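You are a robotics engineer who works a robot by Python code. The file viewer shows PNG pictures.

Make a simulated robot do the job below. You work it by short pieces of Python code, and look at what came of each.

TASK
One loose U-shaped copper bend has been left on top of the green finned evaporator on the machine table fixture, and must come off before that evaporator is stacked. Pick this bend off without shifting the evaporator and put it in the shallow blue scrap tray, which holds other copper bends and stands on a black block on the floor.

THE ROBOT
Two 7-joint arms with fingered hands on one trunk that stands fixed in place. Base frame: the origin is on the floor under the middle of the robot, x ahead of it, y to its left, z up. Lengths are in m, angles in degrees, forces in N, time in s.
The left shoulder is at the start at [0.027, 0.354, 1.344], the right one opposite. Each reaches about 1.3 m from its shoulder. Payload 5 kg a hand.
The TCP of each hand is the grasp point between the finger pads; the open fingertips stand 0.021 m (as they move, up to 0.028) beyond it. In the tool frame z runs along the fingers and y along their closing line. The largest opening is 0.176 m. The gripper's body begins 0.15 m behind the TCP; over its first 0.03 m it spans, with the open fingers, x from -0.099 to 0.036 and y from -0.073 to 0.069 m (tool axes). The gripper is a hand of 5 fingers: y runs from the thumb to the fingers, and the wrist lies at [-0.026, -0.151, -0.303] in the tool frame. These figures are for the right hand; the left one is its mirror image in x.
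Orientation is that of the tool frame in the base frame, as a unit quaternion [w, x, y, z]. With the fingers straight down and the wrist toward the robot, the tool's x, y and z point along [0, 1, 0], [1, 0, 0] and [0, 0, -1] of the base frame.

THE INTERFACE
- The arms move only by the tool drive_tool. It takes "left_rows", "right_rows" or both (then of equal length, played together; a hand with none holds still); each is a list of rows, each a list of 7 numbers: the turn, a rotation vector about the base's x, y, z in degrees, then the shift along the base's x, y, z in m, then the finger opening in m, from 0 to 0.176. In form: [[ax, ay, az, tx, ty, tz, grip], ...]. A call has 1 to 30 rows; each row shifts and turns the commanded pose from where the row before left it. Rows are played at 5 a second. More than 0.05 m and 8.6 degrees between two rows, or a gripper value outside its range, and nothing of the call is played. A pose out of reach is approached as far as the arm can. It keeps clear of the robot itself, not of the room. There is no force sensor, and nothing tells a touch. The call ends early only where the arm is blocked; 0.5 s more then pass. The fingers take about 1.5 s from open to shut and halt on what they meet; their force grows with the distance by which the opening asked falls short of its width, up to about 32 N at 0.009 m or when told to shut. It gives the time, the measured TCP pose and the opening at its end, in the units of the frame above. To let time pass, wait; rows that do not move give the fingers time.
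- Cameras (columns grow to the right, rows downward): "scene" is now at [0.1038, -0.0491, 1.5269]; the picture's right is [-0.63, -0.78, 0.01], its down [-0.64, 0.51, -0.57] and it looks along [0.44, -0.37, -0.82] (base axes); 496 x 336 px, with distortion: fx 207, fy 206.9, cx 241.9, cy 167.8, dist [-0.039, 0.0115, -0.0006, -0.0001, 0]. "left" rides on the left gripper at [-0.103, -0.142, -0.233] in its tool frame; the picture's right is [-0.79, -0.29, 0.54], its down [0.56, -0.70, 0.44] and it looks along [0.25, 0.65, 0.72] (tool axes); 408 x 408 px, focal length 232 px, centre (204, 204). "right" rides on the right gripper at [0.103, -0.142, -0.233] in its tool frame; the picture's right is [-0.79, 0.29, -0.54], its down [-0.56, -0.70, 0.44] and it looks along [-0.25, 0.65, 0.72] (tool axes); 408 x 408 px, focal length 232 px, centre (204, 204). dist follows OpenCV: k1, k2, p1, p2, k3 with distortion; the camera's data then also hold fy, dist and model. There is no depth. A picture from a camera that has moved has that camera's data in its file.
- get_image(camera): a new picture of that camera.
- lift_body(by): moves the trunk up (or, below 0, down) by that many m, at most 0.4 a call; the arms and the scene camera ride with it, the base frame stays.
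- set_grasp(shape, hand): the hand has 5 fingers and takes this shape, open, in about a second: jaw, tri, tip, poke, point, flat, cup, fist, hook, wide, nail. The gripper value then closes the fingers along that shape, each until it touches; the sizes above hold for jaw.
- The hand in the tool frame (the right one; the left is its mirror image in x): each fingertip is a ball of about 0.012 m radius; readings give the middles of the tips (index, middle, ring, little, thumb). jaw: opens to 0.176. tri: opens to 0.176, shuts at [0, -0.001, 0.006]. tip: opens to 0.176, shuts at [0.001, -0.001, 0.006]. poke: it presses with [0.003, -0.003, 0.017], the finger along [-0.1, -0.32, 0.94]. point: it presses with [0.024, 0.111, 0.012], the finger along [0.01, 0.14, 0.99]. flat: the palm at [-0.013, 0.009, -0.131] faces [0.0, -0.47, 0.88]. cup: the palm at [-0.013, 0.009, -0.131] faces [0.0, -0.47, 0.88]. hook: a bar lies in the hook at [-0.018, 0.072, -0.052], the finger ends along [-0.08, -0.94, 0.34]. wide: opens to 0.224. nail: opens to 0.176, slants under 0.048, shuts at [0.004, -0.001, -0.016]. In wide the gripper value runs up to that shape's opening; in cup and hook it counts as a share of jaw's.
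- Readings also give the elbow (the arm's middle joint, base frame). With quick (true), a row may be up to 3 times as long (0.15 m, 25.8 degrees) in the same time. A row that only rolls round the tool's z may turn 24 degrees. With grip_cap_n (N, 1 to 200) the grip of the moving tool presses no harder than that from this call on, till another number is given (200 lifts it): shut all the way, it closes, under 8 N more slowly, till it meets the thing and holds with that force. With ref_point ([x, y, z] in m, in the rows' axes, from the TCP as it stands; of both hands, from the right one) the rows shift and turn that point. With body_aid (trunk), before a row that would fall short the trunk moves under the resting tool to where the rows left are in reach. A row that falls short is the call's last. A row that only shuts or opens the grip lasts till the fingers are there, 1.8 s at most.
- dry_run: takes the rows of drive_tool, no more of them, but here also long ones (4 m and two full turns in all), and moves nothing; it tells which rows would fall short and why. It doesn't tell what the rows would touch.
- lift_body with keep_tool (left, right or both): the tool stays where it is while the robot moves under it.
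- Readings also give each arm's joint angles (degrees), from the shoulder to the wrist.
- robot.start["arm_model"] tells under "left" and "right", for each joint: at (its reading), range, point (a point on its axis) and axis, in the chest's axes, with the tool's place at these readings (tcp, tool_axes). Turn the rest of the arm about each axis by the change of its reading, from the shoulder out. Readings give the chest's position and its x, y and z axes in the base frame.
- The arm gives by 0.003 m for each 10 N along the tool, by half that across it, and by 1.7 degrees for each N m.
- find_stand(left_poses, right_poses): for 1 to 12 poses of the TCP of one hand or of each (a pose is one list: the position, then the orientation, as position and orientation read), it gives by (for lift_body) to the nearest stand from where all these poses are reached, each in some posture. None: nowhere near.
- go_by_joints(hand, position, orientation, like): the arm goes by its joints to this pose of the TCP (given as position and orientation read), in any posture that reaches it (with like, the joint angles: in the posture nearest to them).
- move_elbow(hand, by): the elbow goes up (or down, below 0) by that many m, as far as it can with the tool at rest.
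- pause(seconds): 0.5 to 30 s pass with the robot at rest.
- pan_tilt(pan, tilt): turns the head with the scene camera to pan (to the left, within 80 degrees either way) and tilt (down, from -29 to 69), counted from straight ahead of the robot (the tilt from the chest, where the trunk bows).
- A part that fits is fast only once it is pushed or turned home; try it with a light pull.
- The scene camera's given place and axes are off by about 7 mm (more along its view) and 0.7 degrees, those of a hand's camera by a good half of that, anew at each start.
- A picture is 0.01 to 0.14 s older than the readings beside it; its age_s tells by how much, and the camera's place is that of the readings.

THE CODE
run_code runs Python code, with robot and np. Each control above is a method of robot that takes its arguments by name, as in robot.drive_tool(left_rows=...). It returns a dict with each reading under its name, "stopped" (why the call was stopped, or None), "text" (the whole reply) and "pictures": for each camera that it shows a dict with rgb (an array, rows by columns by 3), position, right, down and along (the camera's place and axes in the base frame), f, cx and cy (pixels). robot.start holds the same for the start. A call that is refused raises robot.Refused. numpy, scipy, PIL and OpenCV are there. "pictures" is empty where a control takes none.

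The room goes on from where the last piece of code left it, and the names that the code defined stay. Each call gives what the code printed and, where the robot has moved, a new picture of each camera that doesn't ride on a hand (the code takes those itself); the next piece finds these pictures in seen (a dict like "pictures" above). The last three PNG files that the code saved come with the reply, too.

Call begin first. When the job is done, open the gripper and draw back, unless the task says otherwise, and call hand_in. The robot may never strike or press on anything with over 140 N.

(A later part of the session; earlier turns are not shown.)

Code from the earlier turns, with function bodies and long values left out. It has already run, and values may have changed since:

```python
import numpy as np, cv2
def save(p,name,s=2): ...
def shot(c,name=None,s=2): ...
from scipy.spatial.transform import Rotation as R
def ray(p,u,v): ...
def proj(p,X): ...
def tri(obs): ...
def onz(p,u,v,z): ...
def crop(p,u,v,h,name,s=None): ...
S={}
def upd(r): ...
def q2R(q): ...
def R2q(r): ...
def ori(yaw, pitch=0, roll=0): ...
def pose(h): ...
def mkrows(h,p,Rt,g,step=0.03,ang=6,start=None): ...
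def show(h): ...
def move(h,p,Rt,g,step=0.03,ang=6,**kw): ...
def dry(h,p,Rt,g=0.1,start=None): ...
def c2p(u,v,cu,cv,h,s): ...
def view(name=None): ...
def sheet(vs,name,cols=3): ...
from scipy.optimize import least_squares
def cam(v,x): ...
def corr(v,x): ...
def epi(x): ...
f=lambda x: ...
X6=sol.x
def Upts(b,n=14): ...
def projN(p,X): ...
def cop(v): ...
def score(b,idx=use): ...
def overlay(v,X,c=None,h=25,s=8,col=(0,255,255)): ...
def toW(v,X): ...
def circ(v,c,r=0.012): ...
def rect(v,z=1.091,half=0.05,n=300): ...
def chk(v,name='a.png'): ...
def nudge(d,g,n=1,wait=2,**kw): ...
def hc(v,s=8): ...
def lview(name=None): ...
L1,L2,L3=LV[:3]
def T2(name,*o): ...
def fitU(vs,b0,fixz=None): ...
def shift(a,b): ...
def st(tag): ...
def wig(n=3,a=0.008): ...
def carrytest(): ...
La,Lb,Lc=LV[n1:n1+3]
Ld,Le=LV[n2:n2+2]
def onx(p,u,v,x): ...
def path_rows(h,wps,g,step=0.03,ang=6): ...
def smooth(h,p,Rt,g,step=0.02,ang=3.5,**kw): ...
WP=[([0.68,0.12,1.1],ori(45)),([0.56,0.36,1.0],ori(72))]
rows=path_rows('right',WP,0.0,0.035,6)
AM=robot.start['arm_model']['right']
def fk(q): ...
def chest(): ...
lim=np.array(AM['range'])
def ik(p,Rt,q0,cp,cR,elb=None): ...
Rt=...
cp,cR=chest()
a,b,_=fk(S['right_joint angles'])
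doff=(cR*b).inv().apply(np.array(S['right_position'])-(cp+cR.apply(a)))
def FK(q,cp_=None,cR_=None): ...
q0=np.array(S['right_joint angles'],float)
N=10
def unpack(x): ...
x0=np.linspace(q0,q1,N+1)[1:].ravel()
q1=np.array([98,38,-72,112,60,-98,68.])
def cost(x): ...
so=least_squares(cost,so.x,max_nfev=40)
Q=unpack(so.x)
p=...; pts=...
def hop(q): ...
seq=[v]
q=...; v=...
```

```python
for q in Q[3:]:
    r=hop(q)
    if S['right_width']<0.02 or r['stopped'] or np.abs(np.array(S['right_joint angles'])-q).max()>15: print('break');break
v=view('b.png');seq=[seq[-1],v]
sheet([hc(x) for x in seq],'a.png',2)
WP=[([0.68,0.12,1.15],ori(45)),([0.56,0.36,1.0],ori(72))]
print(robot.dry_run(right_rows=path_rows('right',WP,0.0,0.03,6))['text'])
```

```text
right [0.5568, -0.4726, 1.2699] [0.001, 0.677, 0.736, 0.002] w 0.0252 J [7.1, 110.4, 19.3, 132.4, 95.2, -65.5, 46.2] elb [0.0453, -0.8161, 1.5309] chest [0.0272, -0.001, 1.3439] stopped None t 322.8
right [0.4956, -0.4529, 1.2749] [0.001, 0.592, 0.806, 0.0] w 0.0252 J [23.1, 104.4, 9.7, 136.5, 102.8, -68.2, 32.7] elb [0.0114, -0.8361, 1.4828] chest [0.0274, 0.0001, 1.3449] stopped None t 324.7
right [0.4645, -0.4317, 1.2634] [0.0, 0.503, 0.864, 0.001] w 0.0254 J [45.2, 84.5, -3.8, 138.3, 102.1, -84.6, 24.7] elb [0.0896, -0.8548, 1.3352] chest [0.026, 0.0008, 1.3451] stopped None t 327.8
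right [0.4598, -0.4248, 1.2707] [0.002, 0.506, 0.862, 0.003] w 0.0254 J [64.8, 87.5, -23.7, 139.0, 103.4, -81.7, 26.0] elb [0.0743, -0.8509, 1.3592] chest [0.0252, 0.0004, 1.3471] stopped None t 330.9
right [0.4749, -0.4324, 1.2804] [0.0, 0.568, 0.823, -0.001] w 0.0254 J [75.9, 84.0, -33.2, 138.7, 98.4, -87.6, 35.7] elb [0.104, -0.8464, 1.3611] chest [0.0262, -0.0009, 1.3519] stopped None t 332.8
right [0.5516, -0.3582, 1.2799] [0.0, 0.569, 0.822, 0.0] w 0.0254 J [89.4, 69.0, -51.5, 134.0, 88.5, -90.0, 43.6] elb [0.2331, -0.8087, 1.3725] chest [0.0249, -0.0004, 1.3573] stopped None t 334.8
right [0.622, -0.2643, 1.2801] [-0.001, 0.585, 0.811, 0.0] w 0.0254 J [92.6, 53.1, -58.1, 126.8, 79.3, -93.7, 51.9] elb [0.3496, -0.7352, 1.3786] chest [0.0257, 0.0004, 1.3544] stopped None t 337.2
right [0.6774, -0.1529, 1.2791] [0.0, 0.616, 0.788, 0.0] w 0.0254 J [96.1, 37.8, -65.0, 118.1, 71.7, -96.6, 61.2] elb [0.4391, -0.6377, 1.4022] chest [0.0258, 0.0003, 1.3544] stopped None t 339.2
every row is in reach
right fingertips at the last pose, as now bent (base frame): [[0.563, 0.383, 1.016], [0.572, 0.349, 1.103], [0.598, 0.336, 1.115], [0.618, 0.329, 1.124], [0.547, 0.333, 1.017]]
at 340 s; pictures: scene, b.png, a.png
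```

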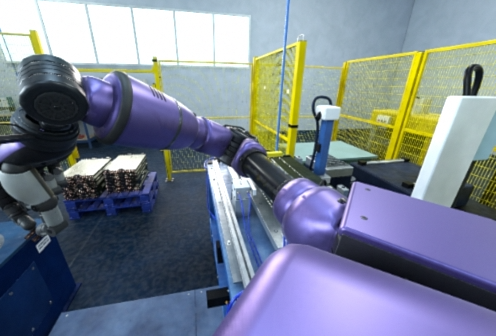

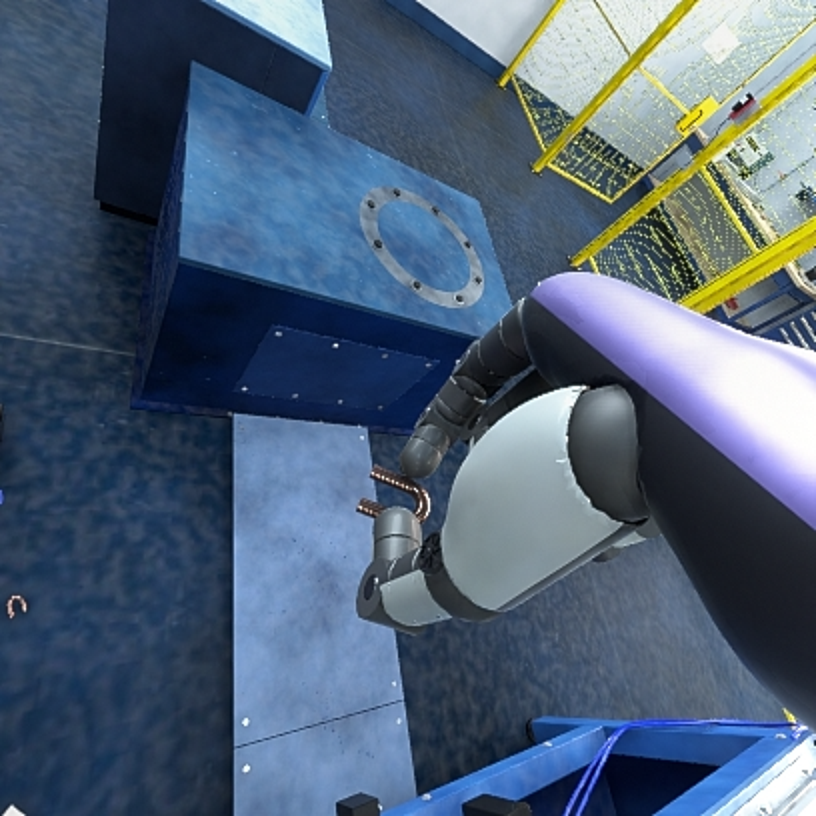

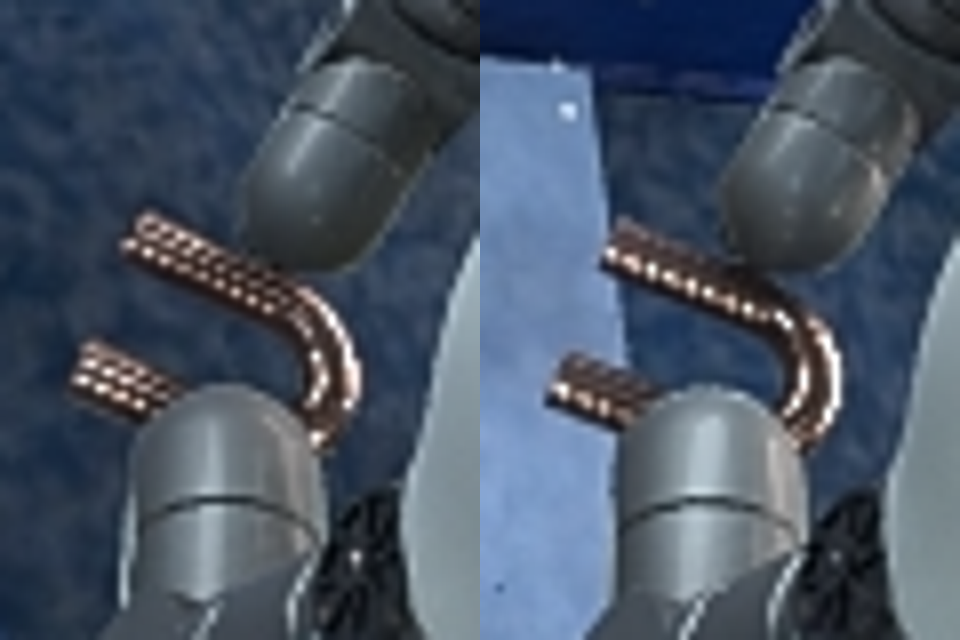

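```python
seq=[v]
for p,Rt in [([0.66,0.14,1.12],ori(47)),([0.56,0.43,0.9],ori(75))]:
    t=robot.dry_run(right_rows=mkrows('right',p,Rt,0.0))['text']
    if 'every row is in reach' not in t: print(t);break
    r=smooth('right',p,Rt,0.0)
    v=view('b.png');seq.append(v)
    if S['right_width']<0.02 or r['stopped']: break
sheet([hc(x) for x in seq],'a.png',3)
```

```text
right [0.6603, 0.1395, 1.1205] [0.002, 0.368, 0.93, -0.001] w 0.0254 J [85.7, 13.3, -74.6, 104.5, 62.1, -77.5, 42.3] elb [0.5213, -0.4354, 1.3133] chest [0.0264, 0.0012, 1.353] stopped None t 344.5
right [0.559, 0.4296, 0.9011] [-0.001, 0.129, 0.992, -0.002] w 0.0256 J [75.3, -16.1, -89.8, 71.8, 63.7, -53.9, 15.7] elb [0.4753, -0.1822, 1.2247] chest [0.0255, 0.0, 1.3564] stopped None t 350.2
at 351 s; pictures: scene, b.png, a.png
```

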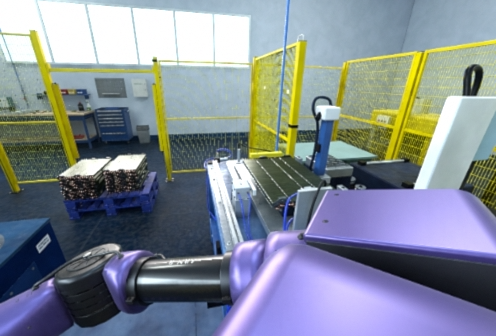

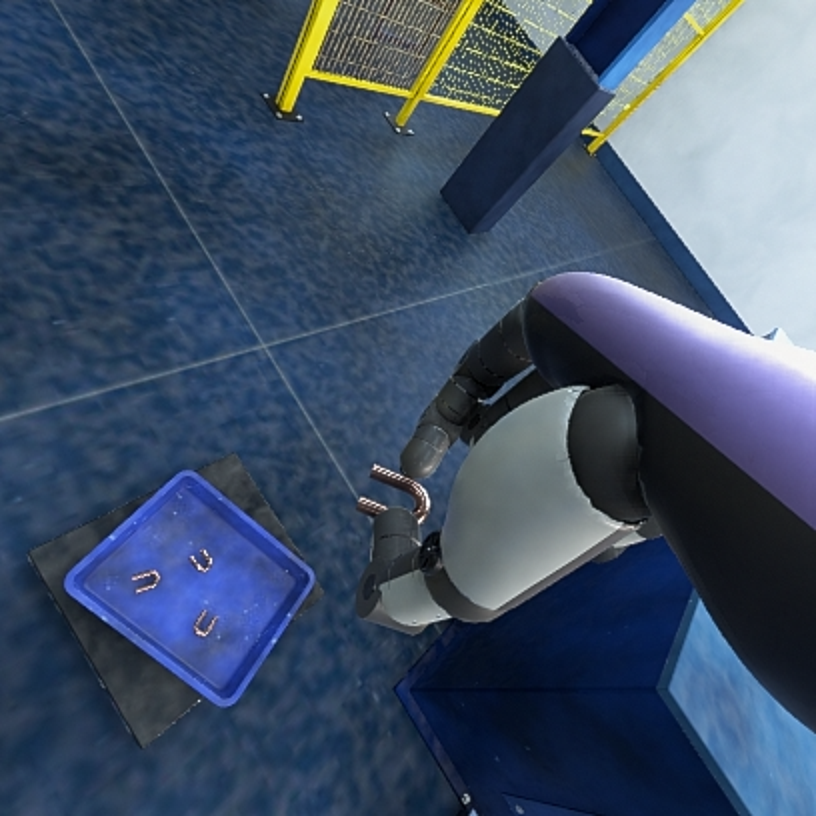

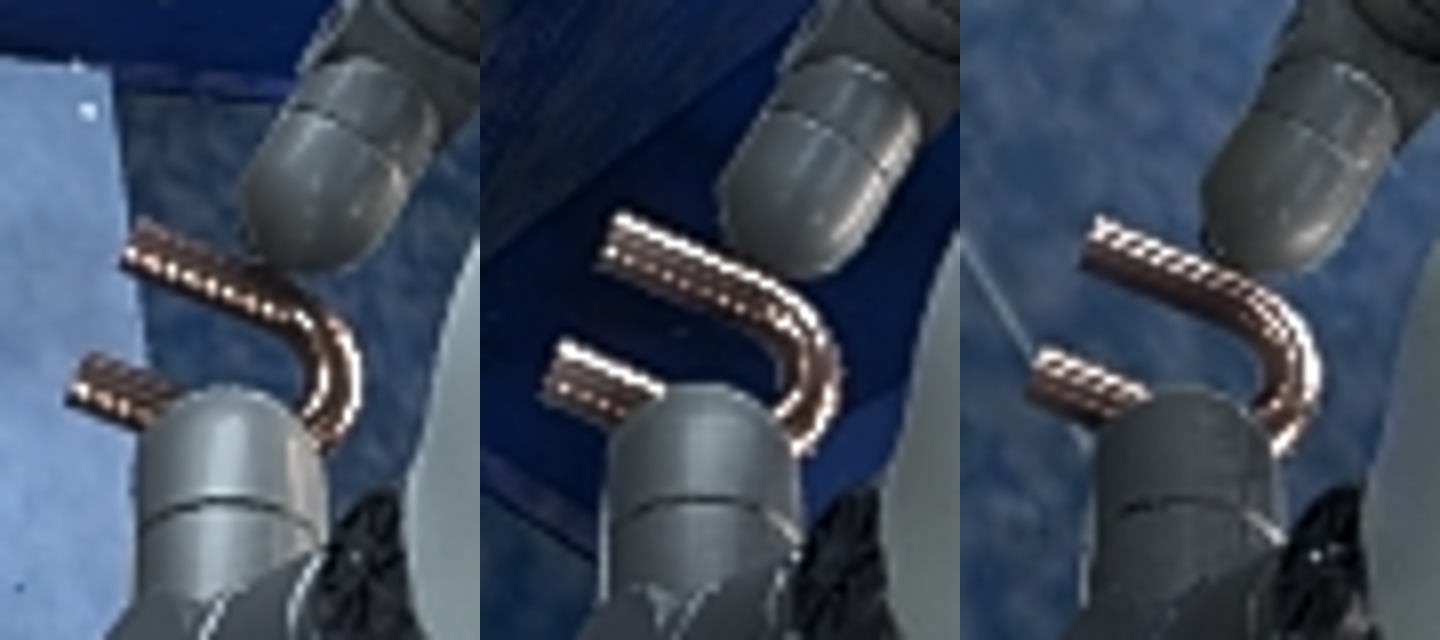

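```python
tv=[v]
def info():
    cp_,cR_=chest();_,_,pts=FK(np.array(S['right_joint angles'],float),cp_,cR_)
    print('chest',cp_,'pitch',round(np.degrees(np.arcsin(-S['chest axes'][0][2])),1),'Rshoulder',pts[1],'travel',S['trunk travel left (down, up)'])
    show('right');print('left',S['left_position'],S['left_elbow'])
r=upd(robot.lift_body(by=-0.15));info()
v=view('a.png');tv.append(v)
```

```text
chest [ 0.0377 -0.0005  1.2056] pitch 6.0 Rshoulder [ 0.0384 -0.3545  1.2056] travel [-0.364, 0.437]
right [0.557, 0.4303, 0.7526] [-0.001, 0.129, 0.992, -0.001] w 0.0256 J [61.5, -18.4, -71.3, 74.3, 45.2, -69.0, 6.1] elb [0.4336, -0.1641, 0.9598] chest [0.0377, -0.0005, 1.2056] stopped None t 353.4
left [0.5503, 0.9489, 1.1529] [-0.0061, 0.8489, 1.2506]
at 354 s; pictures: scene, a.png
```

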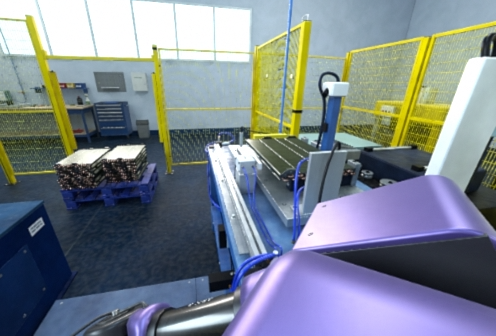

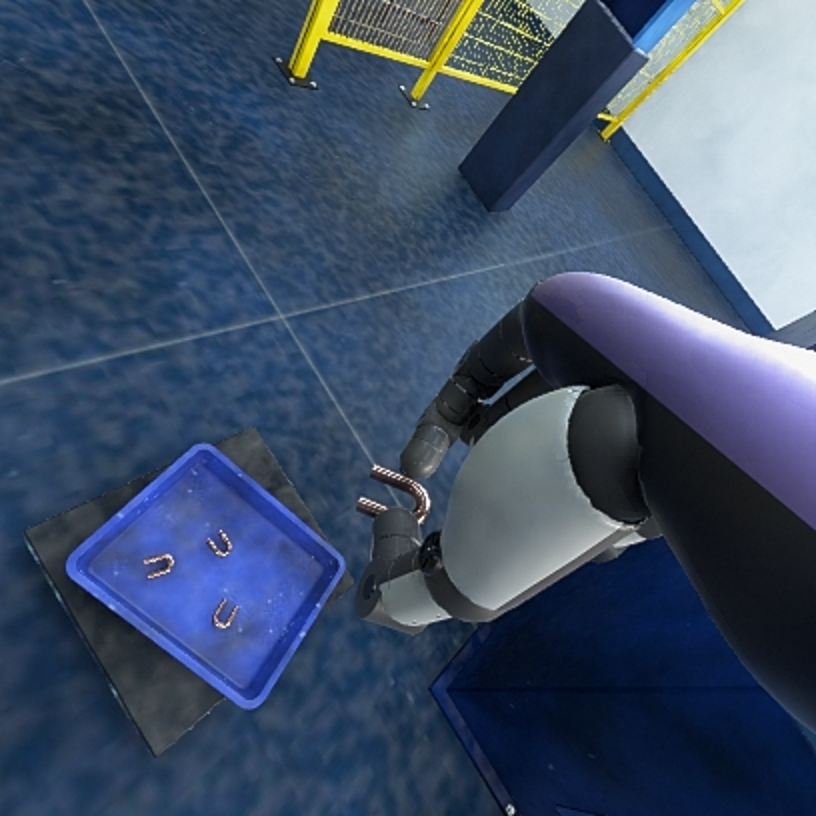

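```python
r=upd(robot.lift_body(by=-0.1));info()
v=view('a.png');tv.append(v)
```

```text
chest [0.0578 0.0011 1.1043] pitch 10.3 Rshoulder [ 0.0585 -0.3529  1.1043] travel [-0.264, 0.537]
right [0.5581, 0.4295, 0.6512] [0.0, 0.129, 0.992, -0.001] w 0.0256 J [81.3, -15.6, -88.4, 76.5, 59.1, -56.9, 19.5] elb [0.5084, -0.1847, 0.9578] chest [0.0578, 0.0011, 1.1043] stopped None t 356.3
left [0.5504, 0.9508, 1.0517] [-0.0323, 0.8314, 1.2171]
at 357 s; pictures: scene, a.png
```

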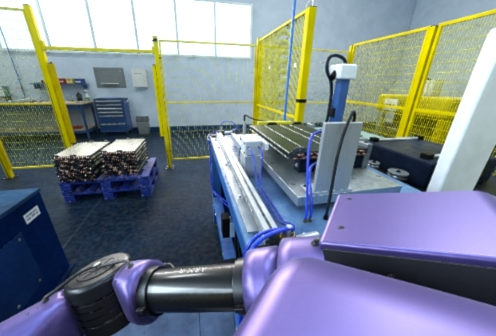

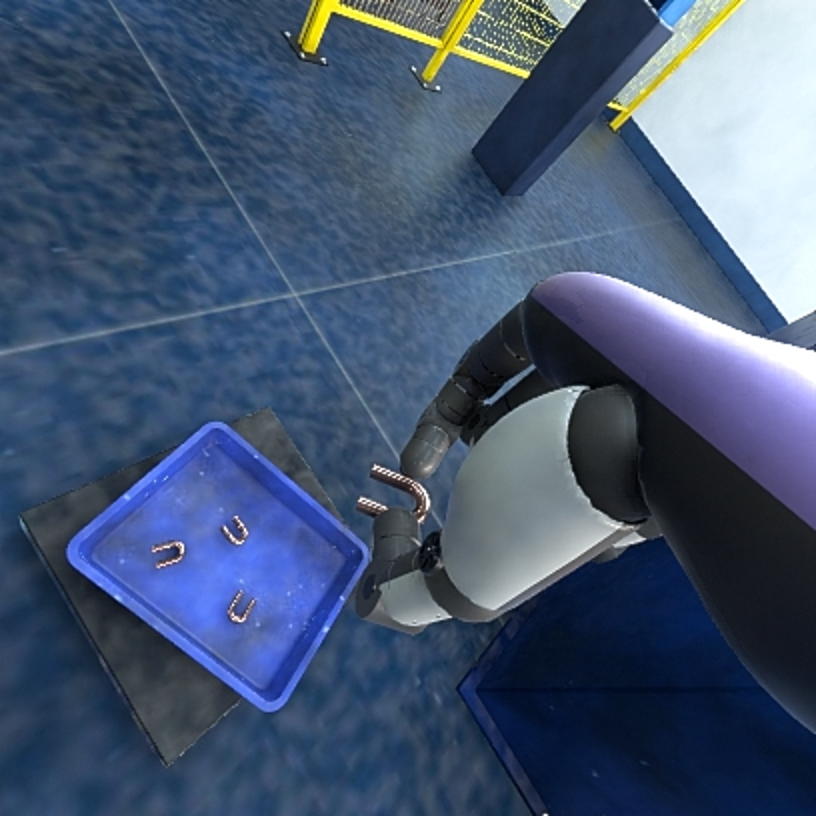

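```python
TV=[corr(x,X6) for x in tv]
t1,t2,t3=TV
B1=T2('b1',(t1,205,624),(t2,226,613),(t3,242,606),(L3,589,425),(L1,563,624))
B2=T2('b2',(t1,202,560),(t2,220,543),(t3,235,530),(L3,537,433),(L1,521,634))
B3=T2('b3',(t1,146,580),(t2,160,566),(t3,170,554),(L3,553,471),(L1,540,674))
T2('b1r',(t1,205,624),(t2,226,613),(t3,242,606));T2('b2r',(t1,202,560),(t2,220,543),(t3,235,530));T2('b3r',(t1,146,580),(t2,160,566),(t3,170,554))
C1=T2('near',(t1,64,584),(t2,66,567),(t3,67,554),(L3,554,528))
C2=T2('left',(t1,188,469),(t2,204,442),(t3,216,420),(L3,463,451))
C3=T2('far',(t1,315,577),(t2,346,565),(t3,371,556),(L3,554,337))
C4=T2('right',(t1,228,707),(t2,251,710),(t3,270,713),(L3,657,405))
for z in (0.25,0.15,0.1,0.07):
    print(z,[robot.find_stand(right_poses=[[x,y,z]+R2q(ori(yw,pt,rl))])['text'] for x,y,yw,pt,rl in ((0.54,0.44,75,0,0),(0.54,0.44,75,15,0),(0.54,0.44,90,0,0),(0.54,0.44,75,0,15),(0.54,0.44,75,0,-15),(0.66,0.40,75,0,0))])
```

```text
b1 [0.615  0.445  0.0796] 1.8
b2 [0.5732 0.5612 0.0736] 1.4
b3 [0.4869 0.5008 0.0845] 1.3
b1r [0.6035 0.441  0.1302] 0.4
b2r [0.568  0.5575 0.0986] 0.3
b3r [0.484  0.4991 0.1045] 0.5
near [0.3673 0.454  0.1973] 0.8
left [0.4802 0.7094 0.1552] 0.8
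far [0.8029 0.5584 0.1388] 1.1
right [0.6874 0.3109 0.1079] 1.5
0.25 ['by: -0.2', 'by: -0.2', 'by: -0.2', 'by: -0.2', 'by: -0.2', 'by: -0.2']
0.15 ['by: -0.2', 'by: -0.2', 'by: -0.2', 'by: -0.2', 'by: -0.2', 'by: None']
0.1 ['by: -0.2', 'by: -0.2', 'by: None', 'by: None', 'by: None', 'by: None']
0.07 ['by: None', 'by: -0.2', 'by: None', 'by: None', 'by: None', 'by: None']
at 357 s; pictures: scene
```

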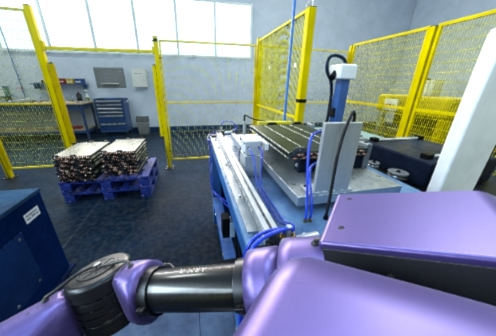

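```python
ok=False
for p,Rt in [([0.8,0.62,1.25],ori(-95,40)),([0.8,0.65,1.25],ori(-85,35)),([0.75,0.7,1.25],ori(-80,30))]:
    t=robot.dry_run(left_rows=mkrows('left',p,Rt,0.006,0.04,7))['text'];print(t)
    if 'every row is in reach' in t: ok=True;break
if ok:
    move('left',p,Rt,0.006,step=0.03,ang=6);lview('a.png')
st('right')
```

```text
left hand would fall short: row 19, 20, 21 (row 19: joint 6 at its end (1 is at the shoulder); short by 0.017 m and 5.0 degrees; no clear posture reaches the last pose from here; it does with the tool turned by [-2.0, -23.0, 19.0] degrees about the base axes; with body_aid the robot looks for a place from which the rows are in reach)
left fingertips at the last pose, as now bent (base frame): [[0.796, 0.616, 1.272], [0.821, 0.675, 1.309], [0.85, 0.685, 1.317], [0.872, 0.692, 1.324], [0.799, 0.641, 1.252]]
left hand would fall short: row 18, 19 (row 18: joint 6 at its end (1 is at the shoulder); short by 0.018 m and 5.0 degrees; no clear posture reaches the last pose from here; it does with the tool turned by [23.0, -16.0, 12.0] degrees about the base axes; with body_aid the robot looks for a place from which the rows are in reach)
left fingertips at the last pose, as now bent (base frame): [[0.795, 0.644, 1.272], [0.81, 0.704, 1.314], [0.837, 0.718, 1.323], [0.857, 0.728, 1.331], [0.794, 0.672, 1.254]]
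left hand would fall short: row 19 (row 19: joint 6 at its end (1 is at the shoulder); short by 0.018 m and 6.0 degrees; the last pose is in reach with the trunk moved by 0.1 m; with body_aid the robot looks for a place from which the rows are in reach)
left fingertips at the last pose, as now bent (base frame): [[0.746, 0.692, 1.271], [0.757, 0.748, 1.319], [0.782, 0.764, 1.328], [0.802, 0.775, 1.337], [0.742, 0.72, 1.256]]
right [0.5576, 0.4289, 0.6509] w 0.0256 [0.0034, 0.0256, -0.016] [0.004, -0.0273, -0.0169] t 357.1
at 357 s; pictures: scene
```

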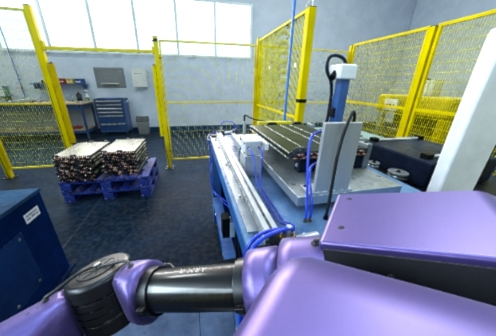

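```python
ok=False
for p,Rt in [([0.85,0.5,1.15],ori(-105,30)),([0.85,0.55,1.12],ori(-95,25)),([0.85,0.55,1.1],ori(-90,20)),([0.82,0.6,1.1],ori(-80,20))]:
    t=robot.dry_run(left_rows=mkrows('left',p,Rt,0.006,0.04,7))['text'];print(t[:150])
    if 'every row is in reach' in t: ok=True;break
if ok:
    move('left',p,Rt,0.006,step=0.03,ang=6);lv=lview('a.png')
    print(proj(lv,[0.29,-0.42,0.88])*2)
st('right')
```

```text
left hand would fall short: row 20, 21, 22 (row 20: joint 6 at its end (1 is at the shoulder); short by 0.004 m and 1.0 degrees; no clear posture reac
left hand would fall short: row 21 (row 21: joint 6 at its end (1 is at the shoulder); short by 0.024 m and 6.0 degrees; no clear posture reaches the 
every row is in reach
left fingertips at the last pose, as now bent (base frame): [[0.846, 0.54, 1.118], [0.866, 0.585, 1.174], [0.894, 0.594, 1.186],
left [0.8474, 0.5461, 1.1031] [0.179, 0.984, -0.008, -0.007] w 0.0069 J [107.1, 40.1, -56.4, 29.9, 122.0, -115.4, -77.4] elb [0.4555, 0.6514, 1.1777] chest [0.0554, -0.0022, 1.1055] stopped None t 362.4
[618.8111 147.9267]
right [0.5583, 0.4281, 0.6497] w 0.0256 [0.0034, 0.0256, -0.016] [0.004, -0.0273, -0.0169] t 363.0
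at 363 s; pictures: scene, a.png
```

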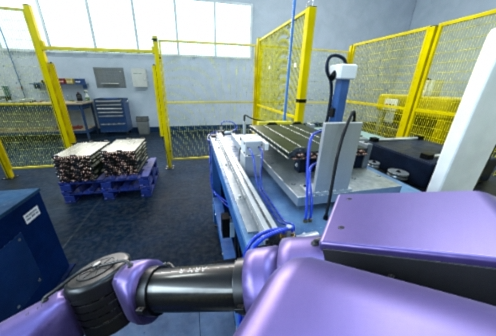

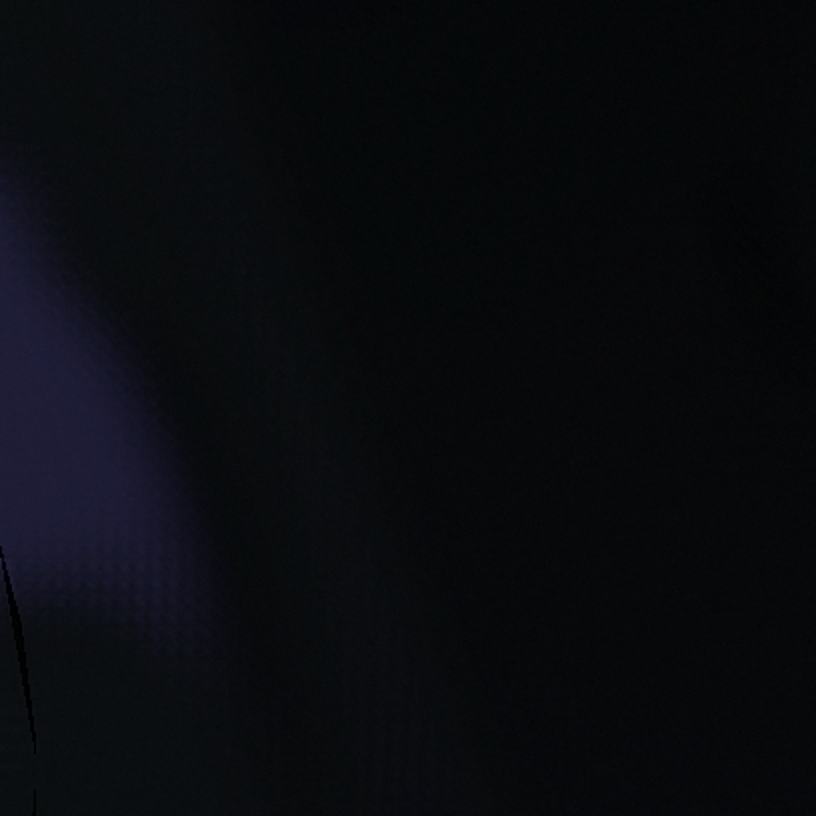

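```python
print(robot.dry_run(left_rows=mkrows('left',[0.75,0.7,1.1],ori(-45,10),0.006,0.03,5))['text'][:200])
move('left',[0.75,0.7,1.1],ori(-45,10),0.006,step=0.03,ang=5);lv=lview('a.png')
print(proj(lv,[0.29,-0.42,0.88])*2)
st('right')
```

```text
every row is in reach
left fingertips at the last pose, as now bent (base frame): [[0.757, 0.688, 1.12], [0.746, 0.726, 1.182], [0.76, 0.751, 1.195], [0.772, 0.769, 1.206], [0.734, 0.711, 1.115]]
left [0.7516, 0.6996, 1.1032] [0.086, 0.919, 0.384, 0.039] w 0.0069 J [99.5, 75.1, -55.3, 78.2, 112.8, -85.4, -35.9] elb [0.2199, 0.8285, 1.1259] chest [0.0571, -0.0005, 1.1095] stopped None t 365.5
[1290.0559 -276.7624]
right [0.5576, 0.4287, 0.6489] w 0.0256 [0.0034, 0.0256, -0.016] [0.002, -0.0273, -0.0157] t 366.1
at 366 s; pictures: scene, a.png
```

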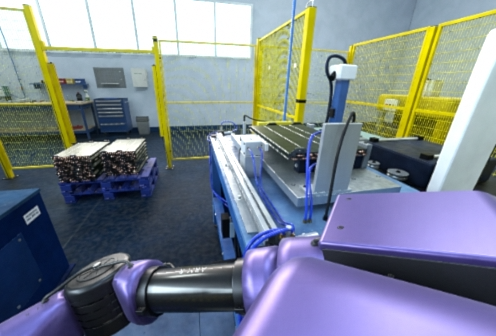

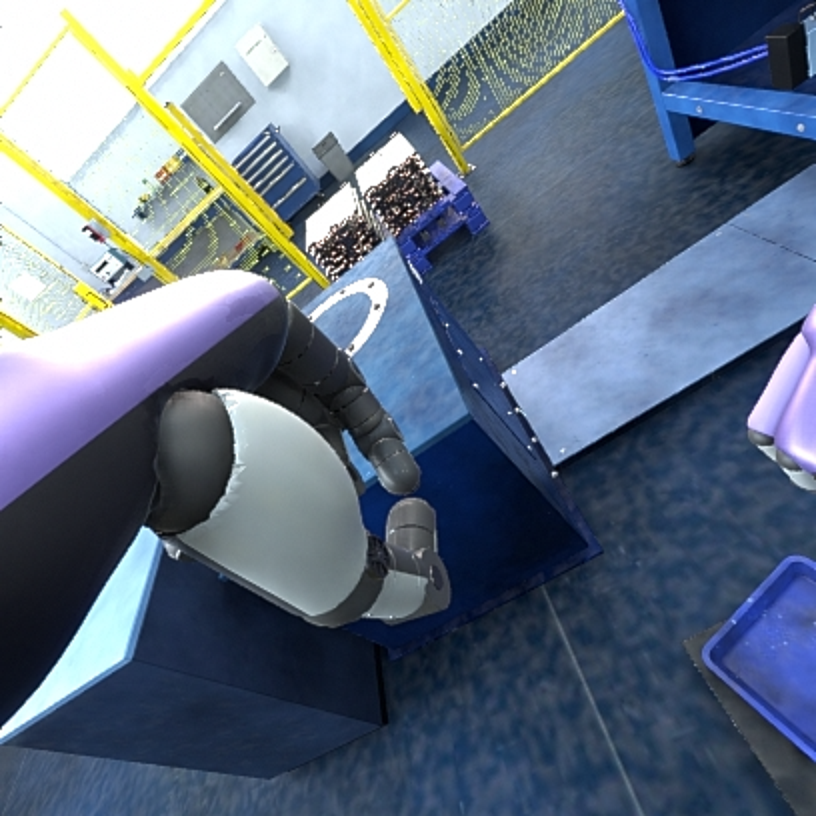

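```python
r=upd(robot.lift_body(by=-0.08));info()
robot.pan_tilt(pan=-62,tilt=40)
p=shot('scene','b.png')
print('corner',proj(p,[0.288,-0.42,0.882])*2,'hose',proj(p,[0.258,-0.524,0.987])*2,p['position'])
zs=S['chest position'][2]
v=view('a.png');tv.append(v)
```

```text
chest [0.0757 0.0003 1.0265] pitch 14.8 Rshoulder [ 0.0764 -0.3537  1.0264] travel [-0.184, 0.617]
right [0.5574, 0.4289, 0.5712] [0.0, 0.13, 0.991, 0.0] w 0.0258 J [67.7, -18.4, -71.3, 79.2, 41.4, -72.1, 9.1] elb [0.4607, -0.1646, 0.7569] chest [0.0757, 0.0003, 1.0265] stopped None t 367.6
left [0.7493, 0.7016, 1.0245] [0.2851, 0.8116, 0.9749]
corner [525.3289 359.9647] hose [591.2806 249.9519] [ 0.1678 -0.0804  1.2223]
at 370 s; pictures: scene, b.png, a.png
```

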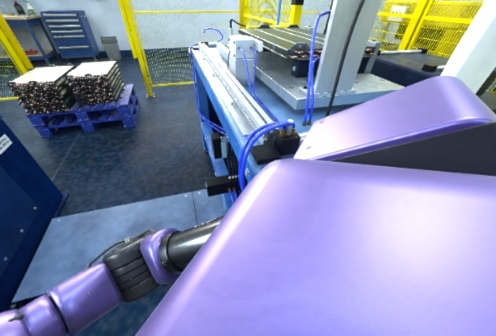

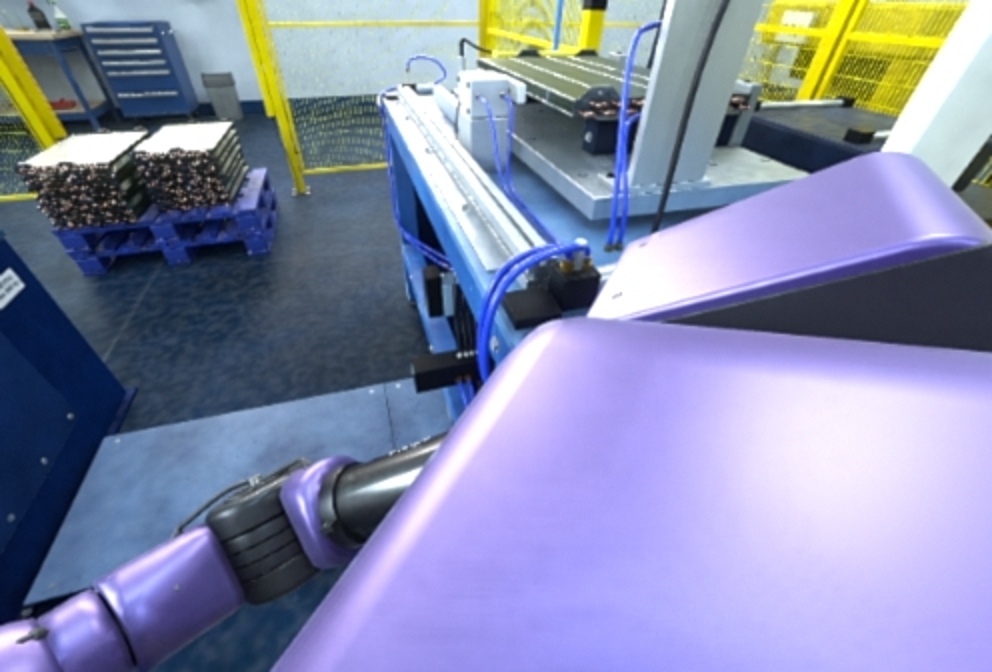

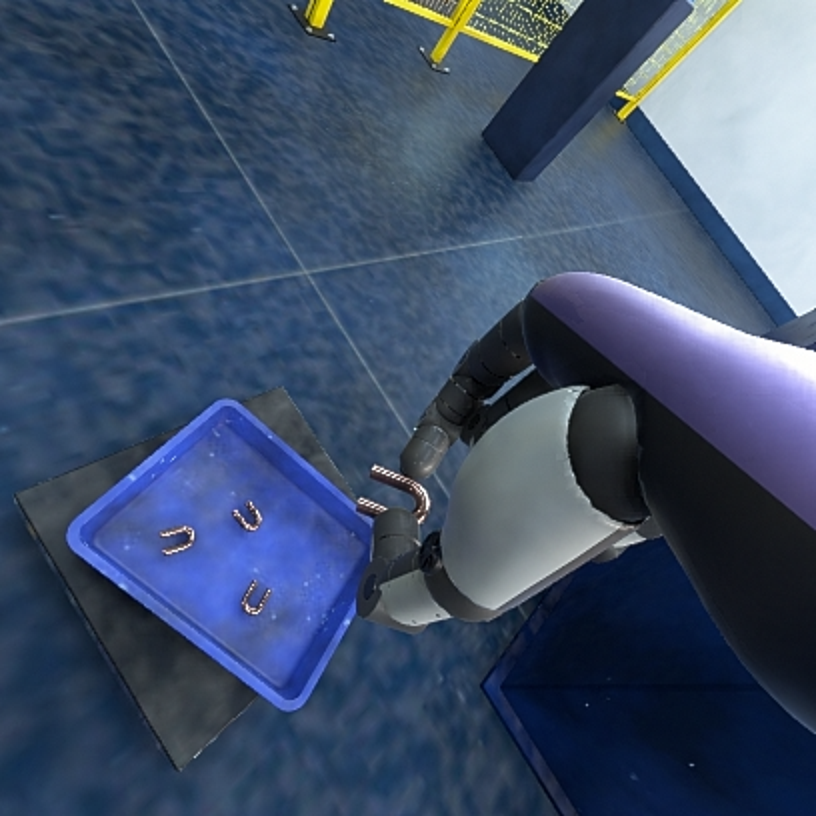

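```python
def ony(p,u,v,y):
    o,d=ray(p,u/2,v/2);return o+d*(y-o[1])/d[1]
for y in (-0.28,-0.30,-0.32):
    a=ony(p,588,316,y);b=onz(p,625/2,245/2,a[2]);print(y,'inner',a,'outer',b,'gap to table side',((b[0]-0.288)*-0.695+(b[1]+0.42)*0.72))
T2('cyl end',(Lb,502,222),(Lc,441,229),(Ld,483,423))
T2('block',(Lb,535,280),(Lc,478,265))
TV=[corr(x,X6) for x in tv];t4=TV[3]
T2('b1',(t1,205,624),(t2,226,613),(t3,242,606),(t4,256,598),(L3,589,425),(L1,563,624))
T2('b3',(t1,146,580),(t2,160,566),(t3,170,554),(t4,177,541),(L3,553,471),(L1,540,674))
print(robot.dry_run(right_rows=mkrows('right',[0.54,0.44,0.2],ori(75,8),0,0.03))['text'])
```

```text
-0.28 inner [ 0.2026 -0.28    1.0745] outer [ 0.2043 -0.3794  1.0745] gap to table side 0.08739746334785903
-0.3 inner [ 0.2061 -0.3     1.0597] outer [ 0.208  -0.4094  1.0597] gap to table side 0.06328388252099089
-0.32 inner [ 0.2096 -0.32    1.0449] outer [ 0.2116 -0.4393  1.0449] gap to table side 0.039170301694123215
cyl end [ 0.1973 -0.5845  0.9511] 0.7
block [ 0.2546 -0.4772  0.9051] 0.2
b1 [0.6146 0.4448 0.0834] 1.8
b3 [0.487  0.5005 0.0858] 1.3
every row is in reach
right fingertips at the last pose, as now bent (base frame): [[0.542, 0.464, 0.219], [0.551, 0.42, 0.301], [0.577, 0.407, 0.312], [0.597, 0.399, 0.321], [0.53, 0.414, 0.212]]
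at 370 s; pictures: scene
```

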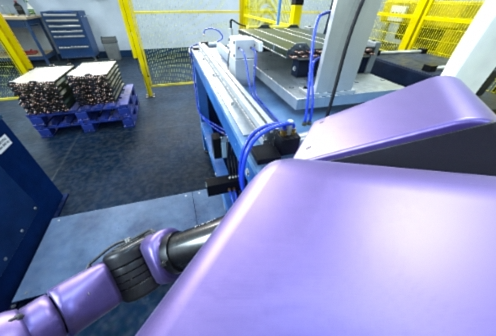

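```python
cp,cR=chest()
qn=np.array(S['right_joint angles'],float)
def lowest(xy,cp_,cR_,tilt):
    best=None
    def f(q):
        p,Rw,pts=FK(q,cp_,cR_);z=Rw.apply([0,0,1]);t=np.degrees(np.arccos(np.clip(-z[2],-1,1)))
        return np.r_[(p[:2]-xy)*1000,max(0,t-tilt)*3,(p[2]+0.5)*10,(q-qn)*0.001]
    lo=lim[:,0]+2;hi=lim[:,1]-2;lo[3]=15
    s_=least_squares(f,np.clip([50,-20,-70,40,40,-50,0],lo+.1,hi-.1),bounds=(lo,hi));p,Rw,pts=FK(s_.x,cp_,cR_);y=Rw.apply([0,1,0])
    return p[2].round(3),np.round(s_.x),Rw.apply([0,0,1]).round(2),round(np.degrees(np.arctan2(y[1],y[0])))
for dz,dx,dp in ((0,0,0),(-0.04,0.011,2.5),(-0.08,0.024,5)):
    for xy in ([0.54,0.44],[0.47,0.47],[0.65,0.39]):
        for tilt in (3,20):
            print(dz,xy,tilt,lowest(np.array(xy),cp+[dx,0,dz],R.from_euler('y',dp,degrees=True)*cR,tilt))
for tp,Rt in (([0.54,0.44,0.1],ori(75,8)),([0.54,0.44,0.1],ori(65,15)),([0.54,0.44,0.1],ori(80,15))):
    print(robot.dry_run(right_rows=mkrows('right',tp,Rt,0,0.02))['text'][:300])
```

```text
0 [0.54, 0.44] 3 (np.float64(0.177), array([ 51., -21., -90.,  44.,  25., -32.,  22.]), array([ 0.02,  0.05, -1.  ]), 63)
0 [0.54, 0.44] 20 (np.float64(0.108), array([ 41., -21., -83.,  29.,  25.,  -0.,   2.]), array([ 0.16,  0.3 , -0.94]), 68)
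0 [0.47, 0.47] 3 (np.float64(0.204), array([ 48., -21., -90.,  52.,  23., -37.,  19.]), array([ 0.01,  0.05, -1.  ]), 68)
0 [0.47, 0.47] 20 (np.float64(0.109), array([ 38., -21., -90.,  34., -45.,  -8.,  82.]), array([ 0.11,  0.32, -0.94]), 62)
0 [0.65, 0.39] 3 (np.float64(0.169), array([ 55., -21., -90.,  36.,  29., -27.,  25.]), array([ 0.02,  0.05, -1.  ]), 54)
0 [0.65, 0.39] 20 (np.float64(0.114), array([ 47., -21., -90.,  25., 116.,   9., -65.]), array([ 0.18,  0.29, -0.94]), 49)
-0.04 [0.54, 0.44] 3 (np.float64(0.129), array([ 52., -21., -90.,  44.,  24., -31.,  22.]), array([ 0.02,  0.05, -1.  ]), 63)
-0.04 [0.54, 0.44] 20 (np.float64(0.06), array([ 43., -21., -90.,  30., 118.,   8., -77.]), array([ 0.13,  0.31, -0.94]), 57)
-0.04 [0.47, 0.47] 3 (np.float64(0.156), array([ 50., -21., -90.,  52.,  22., -37.,  19.]), array([ 0.01,  0.05, -1.  ]), 69)
-0.04 [0.47, 0.47] 20 (np.float64(0.064), array([ 40., -21., -90.,  34., -48.,  -8.,  84.]), array([ 0.11,  0.33, -0.94]), 62)
-0.04 [0.65, 0.39] 3 (np.float64(0.12), array([ 57., -21., -90.,  36.,  28., -27.,  26.]), array([ 0.02,  0.05, -1.  ]), 54)
-0.04 [0.65, 0.39] 20 (np.float64(0.067), array([ 48., -21., -90.,  24., 112.,   9., -61.]), array([ 0.18,  0.29, -0.94]), 49)
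-0.08 [0.54, 0.44] 3 (np.float64(0.08), array([ 53., -21., -90.,  44.,  23., -31.,  22.]), array([ 0.02,  0.05, -1.  ]), 63)
-0.08 [0.54, 0.44] 20 (np.float64(0.013), array([ 45., -21., -90.,  30., 114.,   8., -73.]), array([ 0.13,  0.32, -0.94]), 58)
-0.08 [0.47, 0.47] 3 (np.float64(0.108), array([ 51., -21., -90.,  51.,  21., -36.,  19.]), array([ 0.01,  0.05, -1.  ]), 69)
-0.08 [0.47, 0.47] 20 (np.float64(0.019), array([ 42., -21., -90.,  34., -52.,  -8.,  87.]), array([ 0.1 ,  0.33, -0.94]), 63)
-0.08 [0.65, 0.39] 3 (np.float64(0.069), array([ 58., -21., -90.,  35.,  27., -26.,  26.]), array([ 0.02,  0.05, -1.  ]), 55)
-0.08 [0.65, 0.39] 20 (np.float64(0.019), array([ 50., -21., -90.,  24., 107.,   9., -58.]), array([ 0.18,  0.29, -0.94]), 50)
right hand would fall short: row 19, 20, 21, 22, 23, 24 (row 19: the arm would meet the robot's body; short by 0.01 m and 0.0 degrees; the last pose is in reach with the trunk moved by -0.15 m; with body_aid the robot looks for a place from which the rows are in reach)
right fingertips at the last p
right hand would fall short: row 21, 22, 23, 24 (row 21: the arm would meet the robot's body; short by 0.018 m and 1.0 degrees; the last pose is in reach with the trunk moved by -0.1 m; with body_aid the robot looks for a place from which the rows are in reach)
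right fingertips at the last pose, as 
right hand would fall short: row 21, 22, 23, 24 (row 21: the arm would meet the robot's body; short by 0.018 m and 1.0 degrees; the last pose is in reach with the trunk moved by -0.15 m; with body_aid the robot looks for a place from which the rows are in reach)
right fingertips at the last pose, as
at 370 s; pictures: scene
```

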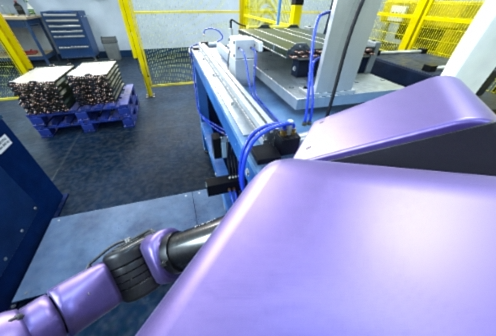

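```python
robot.pan_tilt(pan=-62,tilt=40)
for i,(tp,Rt) in enumerate([([0.66,0.40,0.36],ori(70,3)),([0.56,0.40,0.27],ori(62,5))]):
    t=robot.dry_run(right_rows=mkrows('right',tp,Rt,0.0))['text']
    if 'every row is in reach' not in t: print(t);break
    r=smooth('right',tp,Rt,0.0,step=0.015)
    v=view('ab'[i]+'.png');tv.append(v)
info()
```

```text
right [0.6618, 0.4001, 0.3612] [0.004, 0.173, 0.985, 0.027] w 0.0254 J [70.2, -14.5, -89.5, 58.2, 51.3, -40.7, 8.0] elb [0.4742, -0.1953, 0.7567] chest [0.077, 0.0009, 1.0256] stopped None t 375.3
right [0.5593, 0.4006, 0.2709] [0.011, 0.241, 0.969, 0.043] w 0.0254 J [57.5, -12.5, -92.0, 65.2, 22.9, -41.5, 31.8] elb [0.4094, -0.2096, 0.6723] chest [0.077, 0.0009, 1.0254] stopped None t 379.2
chest [0.077  0.0009 1.0254] pitch 14.9 Rshoulder [ 0.0777 -0.3531  1.0253] travel [-0.184, 0.617]
right [0.5593, 0.4005, 0.2708] [0.01, 0.24, 0.97, 0.042] w 0.0254 J [57.6, -12.6, -92.0, 65.1, 23.0, -41.5, 31.7] elb [0.4135, -0.2116, 0.6697] chest [0.077, 0.0009, 1.0254] stopped None t 380.0
left [0.751, 0.7004, 1.0215] [0.2852, 0.8084, 0.976]
at 380 s; pictures: scene, a.png, b.png
```

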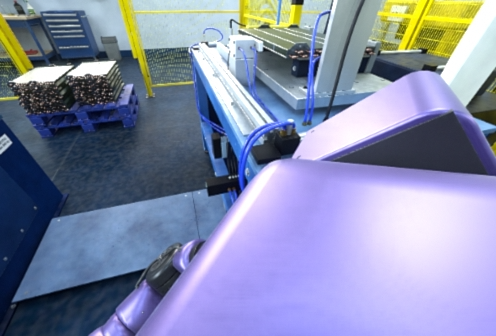

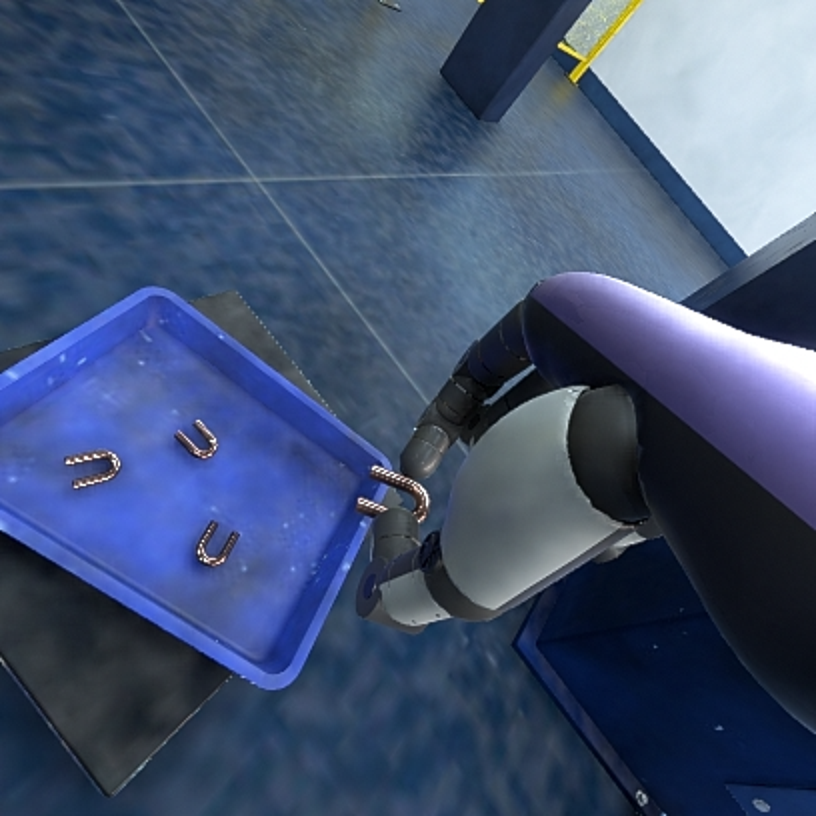

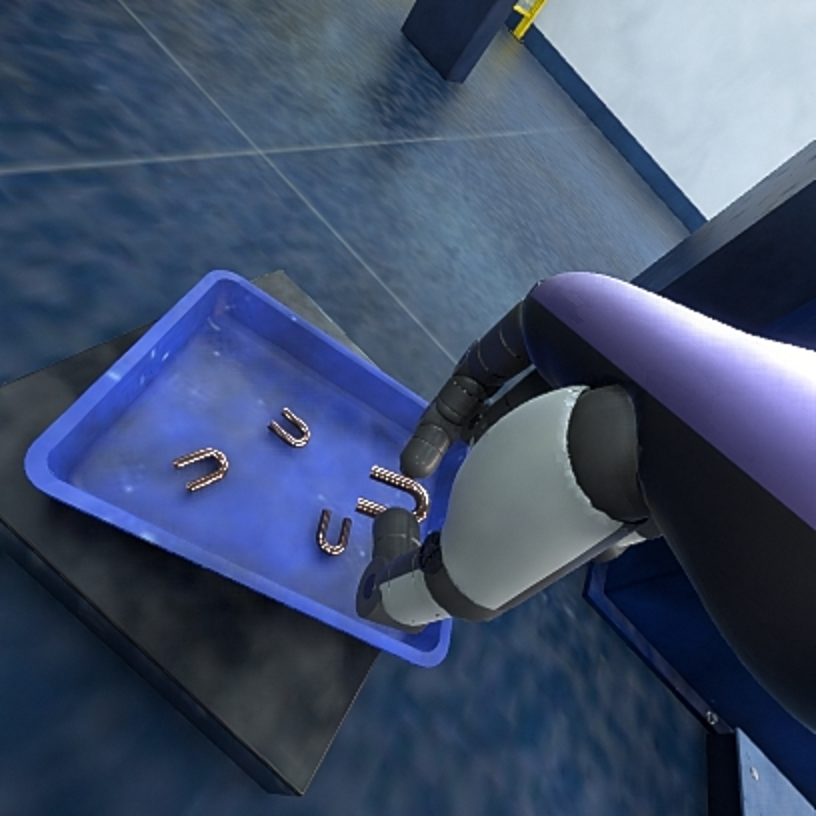

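```python
TV=[corr(x,X6) for x in tv];t4,t5,t6=TV[3:6]
B1=T2('b1 apex',(t4,252,613),(t5,212,564),(t6,333,552))
B2=T2('b2 apex',(t4,255,529),(t5,205,456),(t6,302,443))
B3=T2('b3 apex',(t4,192,537),(t5,119,462),(t6,226,461))
T2('b3 end',(t4,162,535),(t5,66,461),(t6,174,465))
C2=T2('left',(t4,226,399),(t5,153,287),(t6,220,270))
C4=T2('right',(t4,292,712),(t5,276,689),(t6,436,666))
C1=T2('near',(t4,66,538),(t6,25,465))
T2('block c',(t4,179,771),(t5,111,797),(t6,302,796))
def top(v,z,x0=0.3,y0=0.22,w=0.56,n=560):
    xs,ys=np.meshgrid(np.linspace(x0+w,x0,n),np.linspace(y0+w,y0,n),indexing='ij')
    uv=(projN(v,np.c_[xs.ravel(),ys.ravel(),np.full(n*n,z)])-0.5).astype(np.float32)
    im=cv2.remap(v['rgb'],uv[:,0].reshape(n,n),uv[:,1].reshape(n,n),cv2.INTER_CUBIC)
    for a in np.arange(0.3,0.85,0.1):
        cv2.line(im,(0,int((x0+w-a)*1000)),(n,int((x0+w-a)*1000)),(255,255,0),1);cv2.putText(im,'x%.1f'%a,(2,int((x0+w-a)*1000)-2),0,0.4,(255,255,0))
        cv2.line(im,(int((y0+w-a)*1000),0),(int((y0+w-a)*1000),n),(255,255,0),1);cv2.putText(im,'y%.1f'%a,(int((y0+w-a)*1000)+2,12),0,0.4,(255,255,0))
    return {'rgb':im}
zf=np.mean([B1[2],B2[2],B3[2]])-0.004;zr=np.mean([C2[2],C4[2]]);print(zf,zr)
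sheet([top(t4,zr),top(t6,zr),top(t5,zf),top(t6,zf)],'a.png',2)
```

```text
b1 apex [0.6157 0.4276 0.0798] 0.3
b2 apex [0.5858 0.5421 0.0871] 1.1
b3 apex [0.5051 0.5095 0.0924] 0.6
b3 end [0.4645 0.505  0.0823] 0.9
left [0.4813 0.7178 0.1277] 0.9
right [0.6822 0.3138 0.1271] 1.1
near [0.3667 0.4613 0.1503] 0.7
block c [0.5769 0.2453 0.07  ] 0.2
0.08241751829878019 0.12742225963845166
at 380 s; pictures: a.png
```

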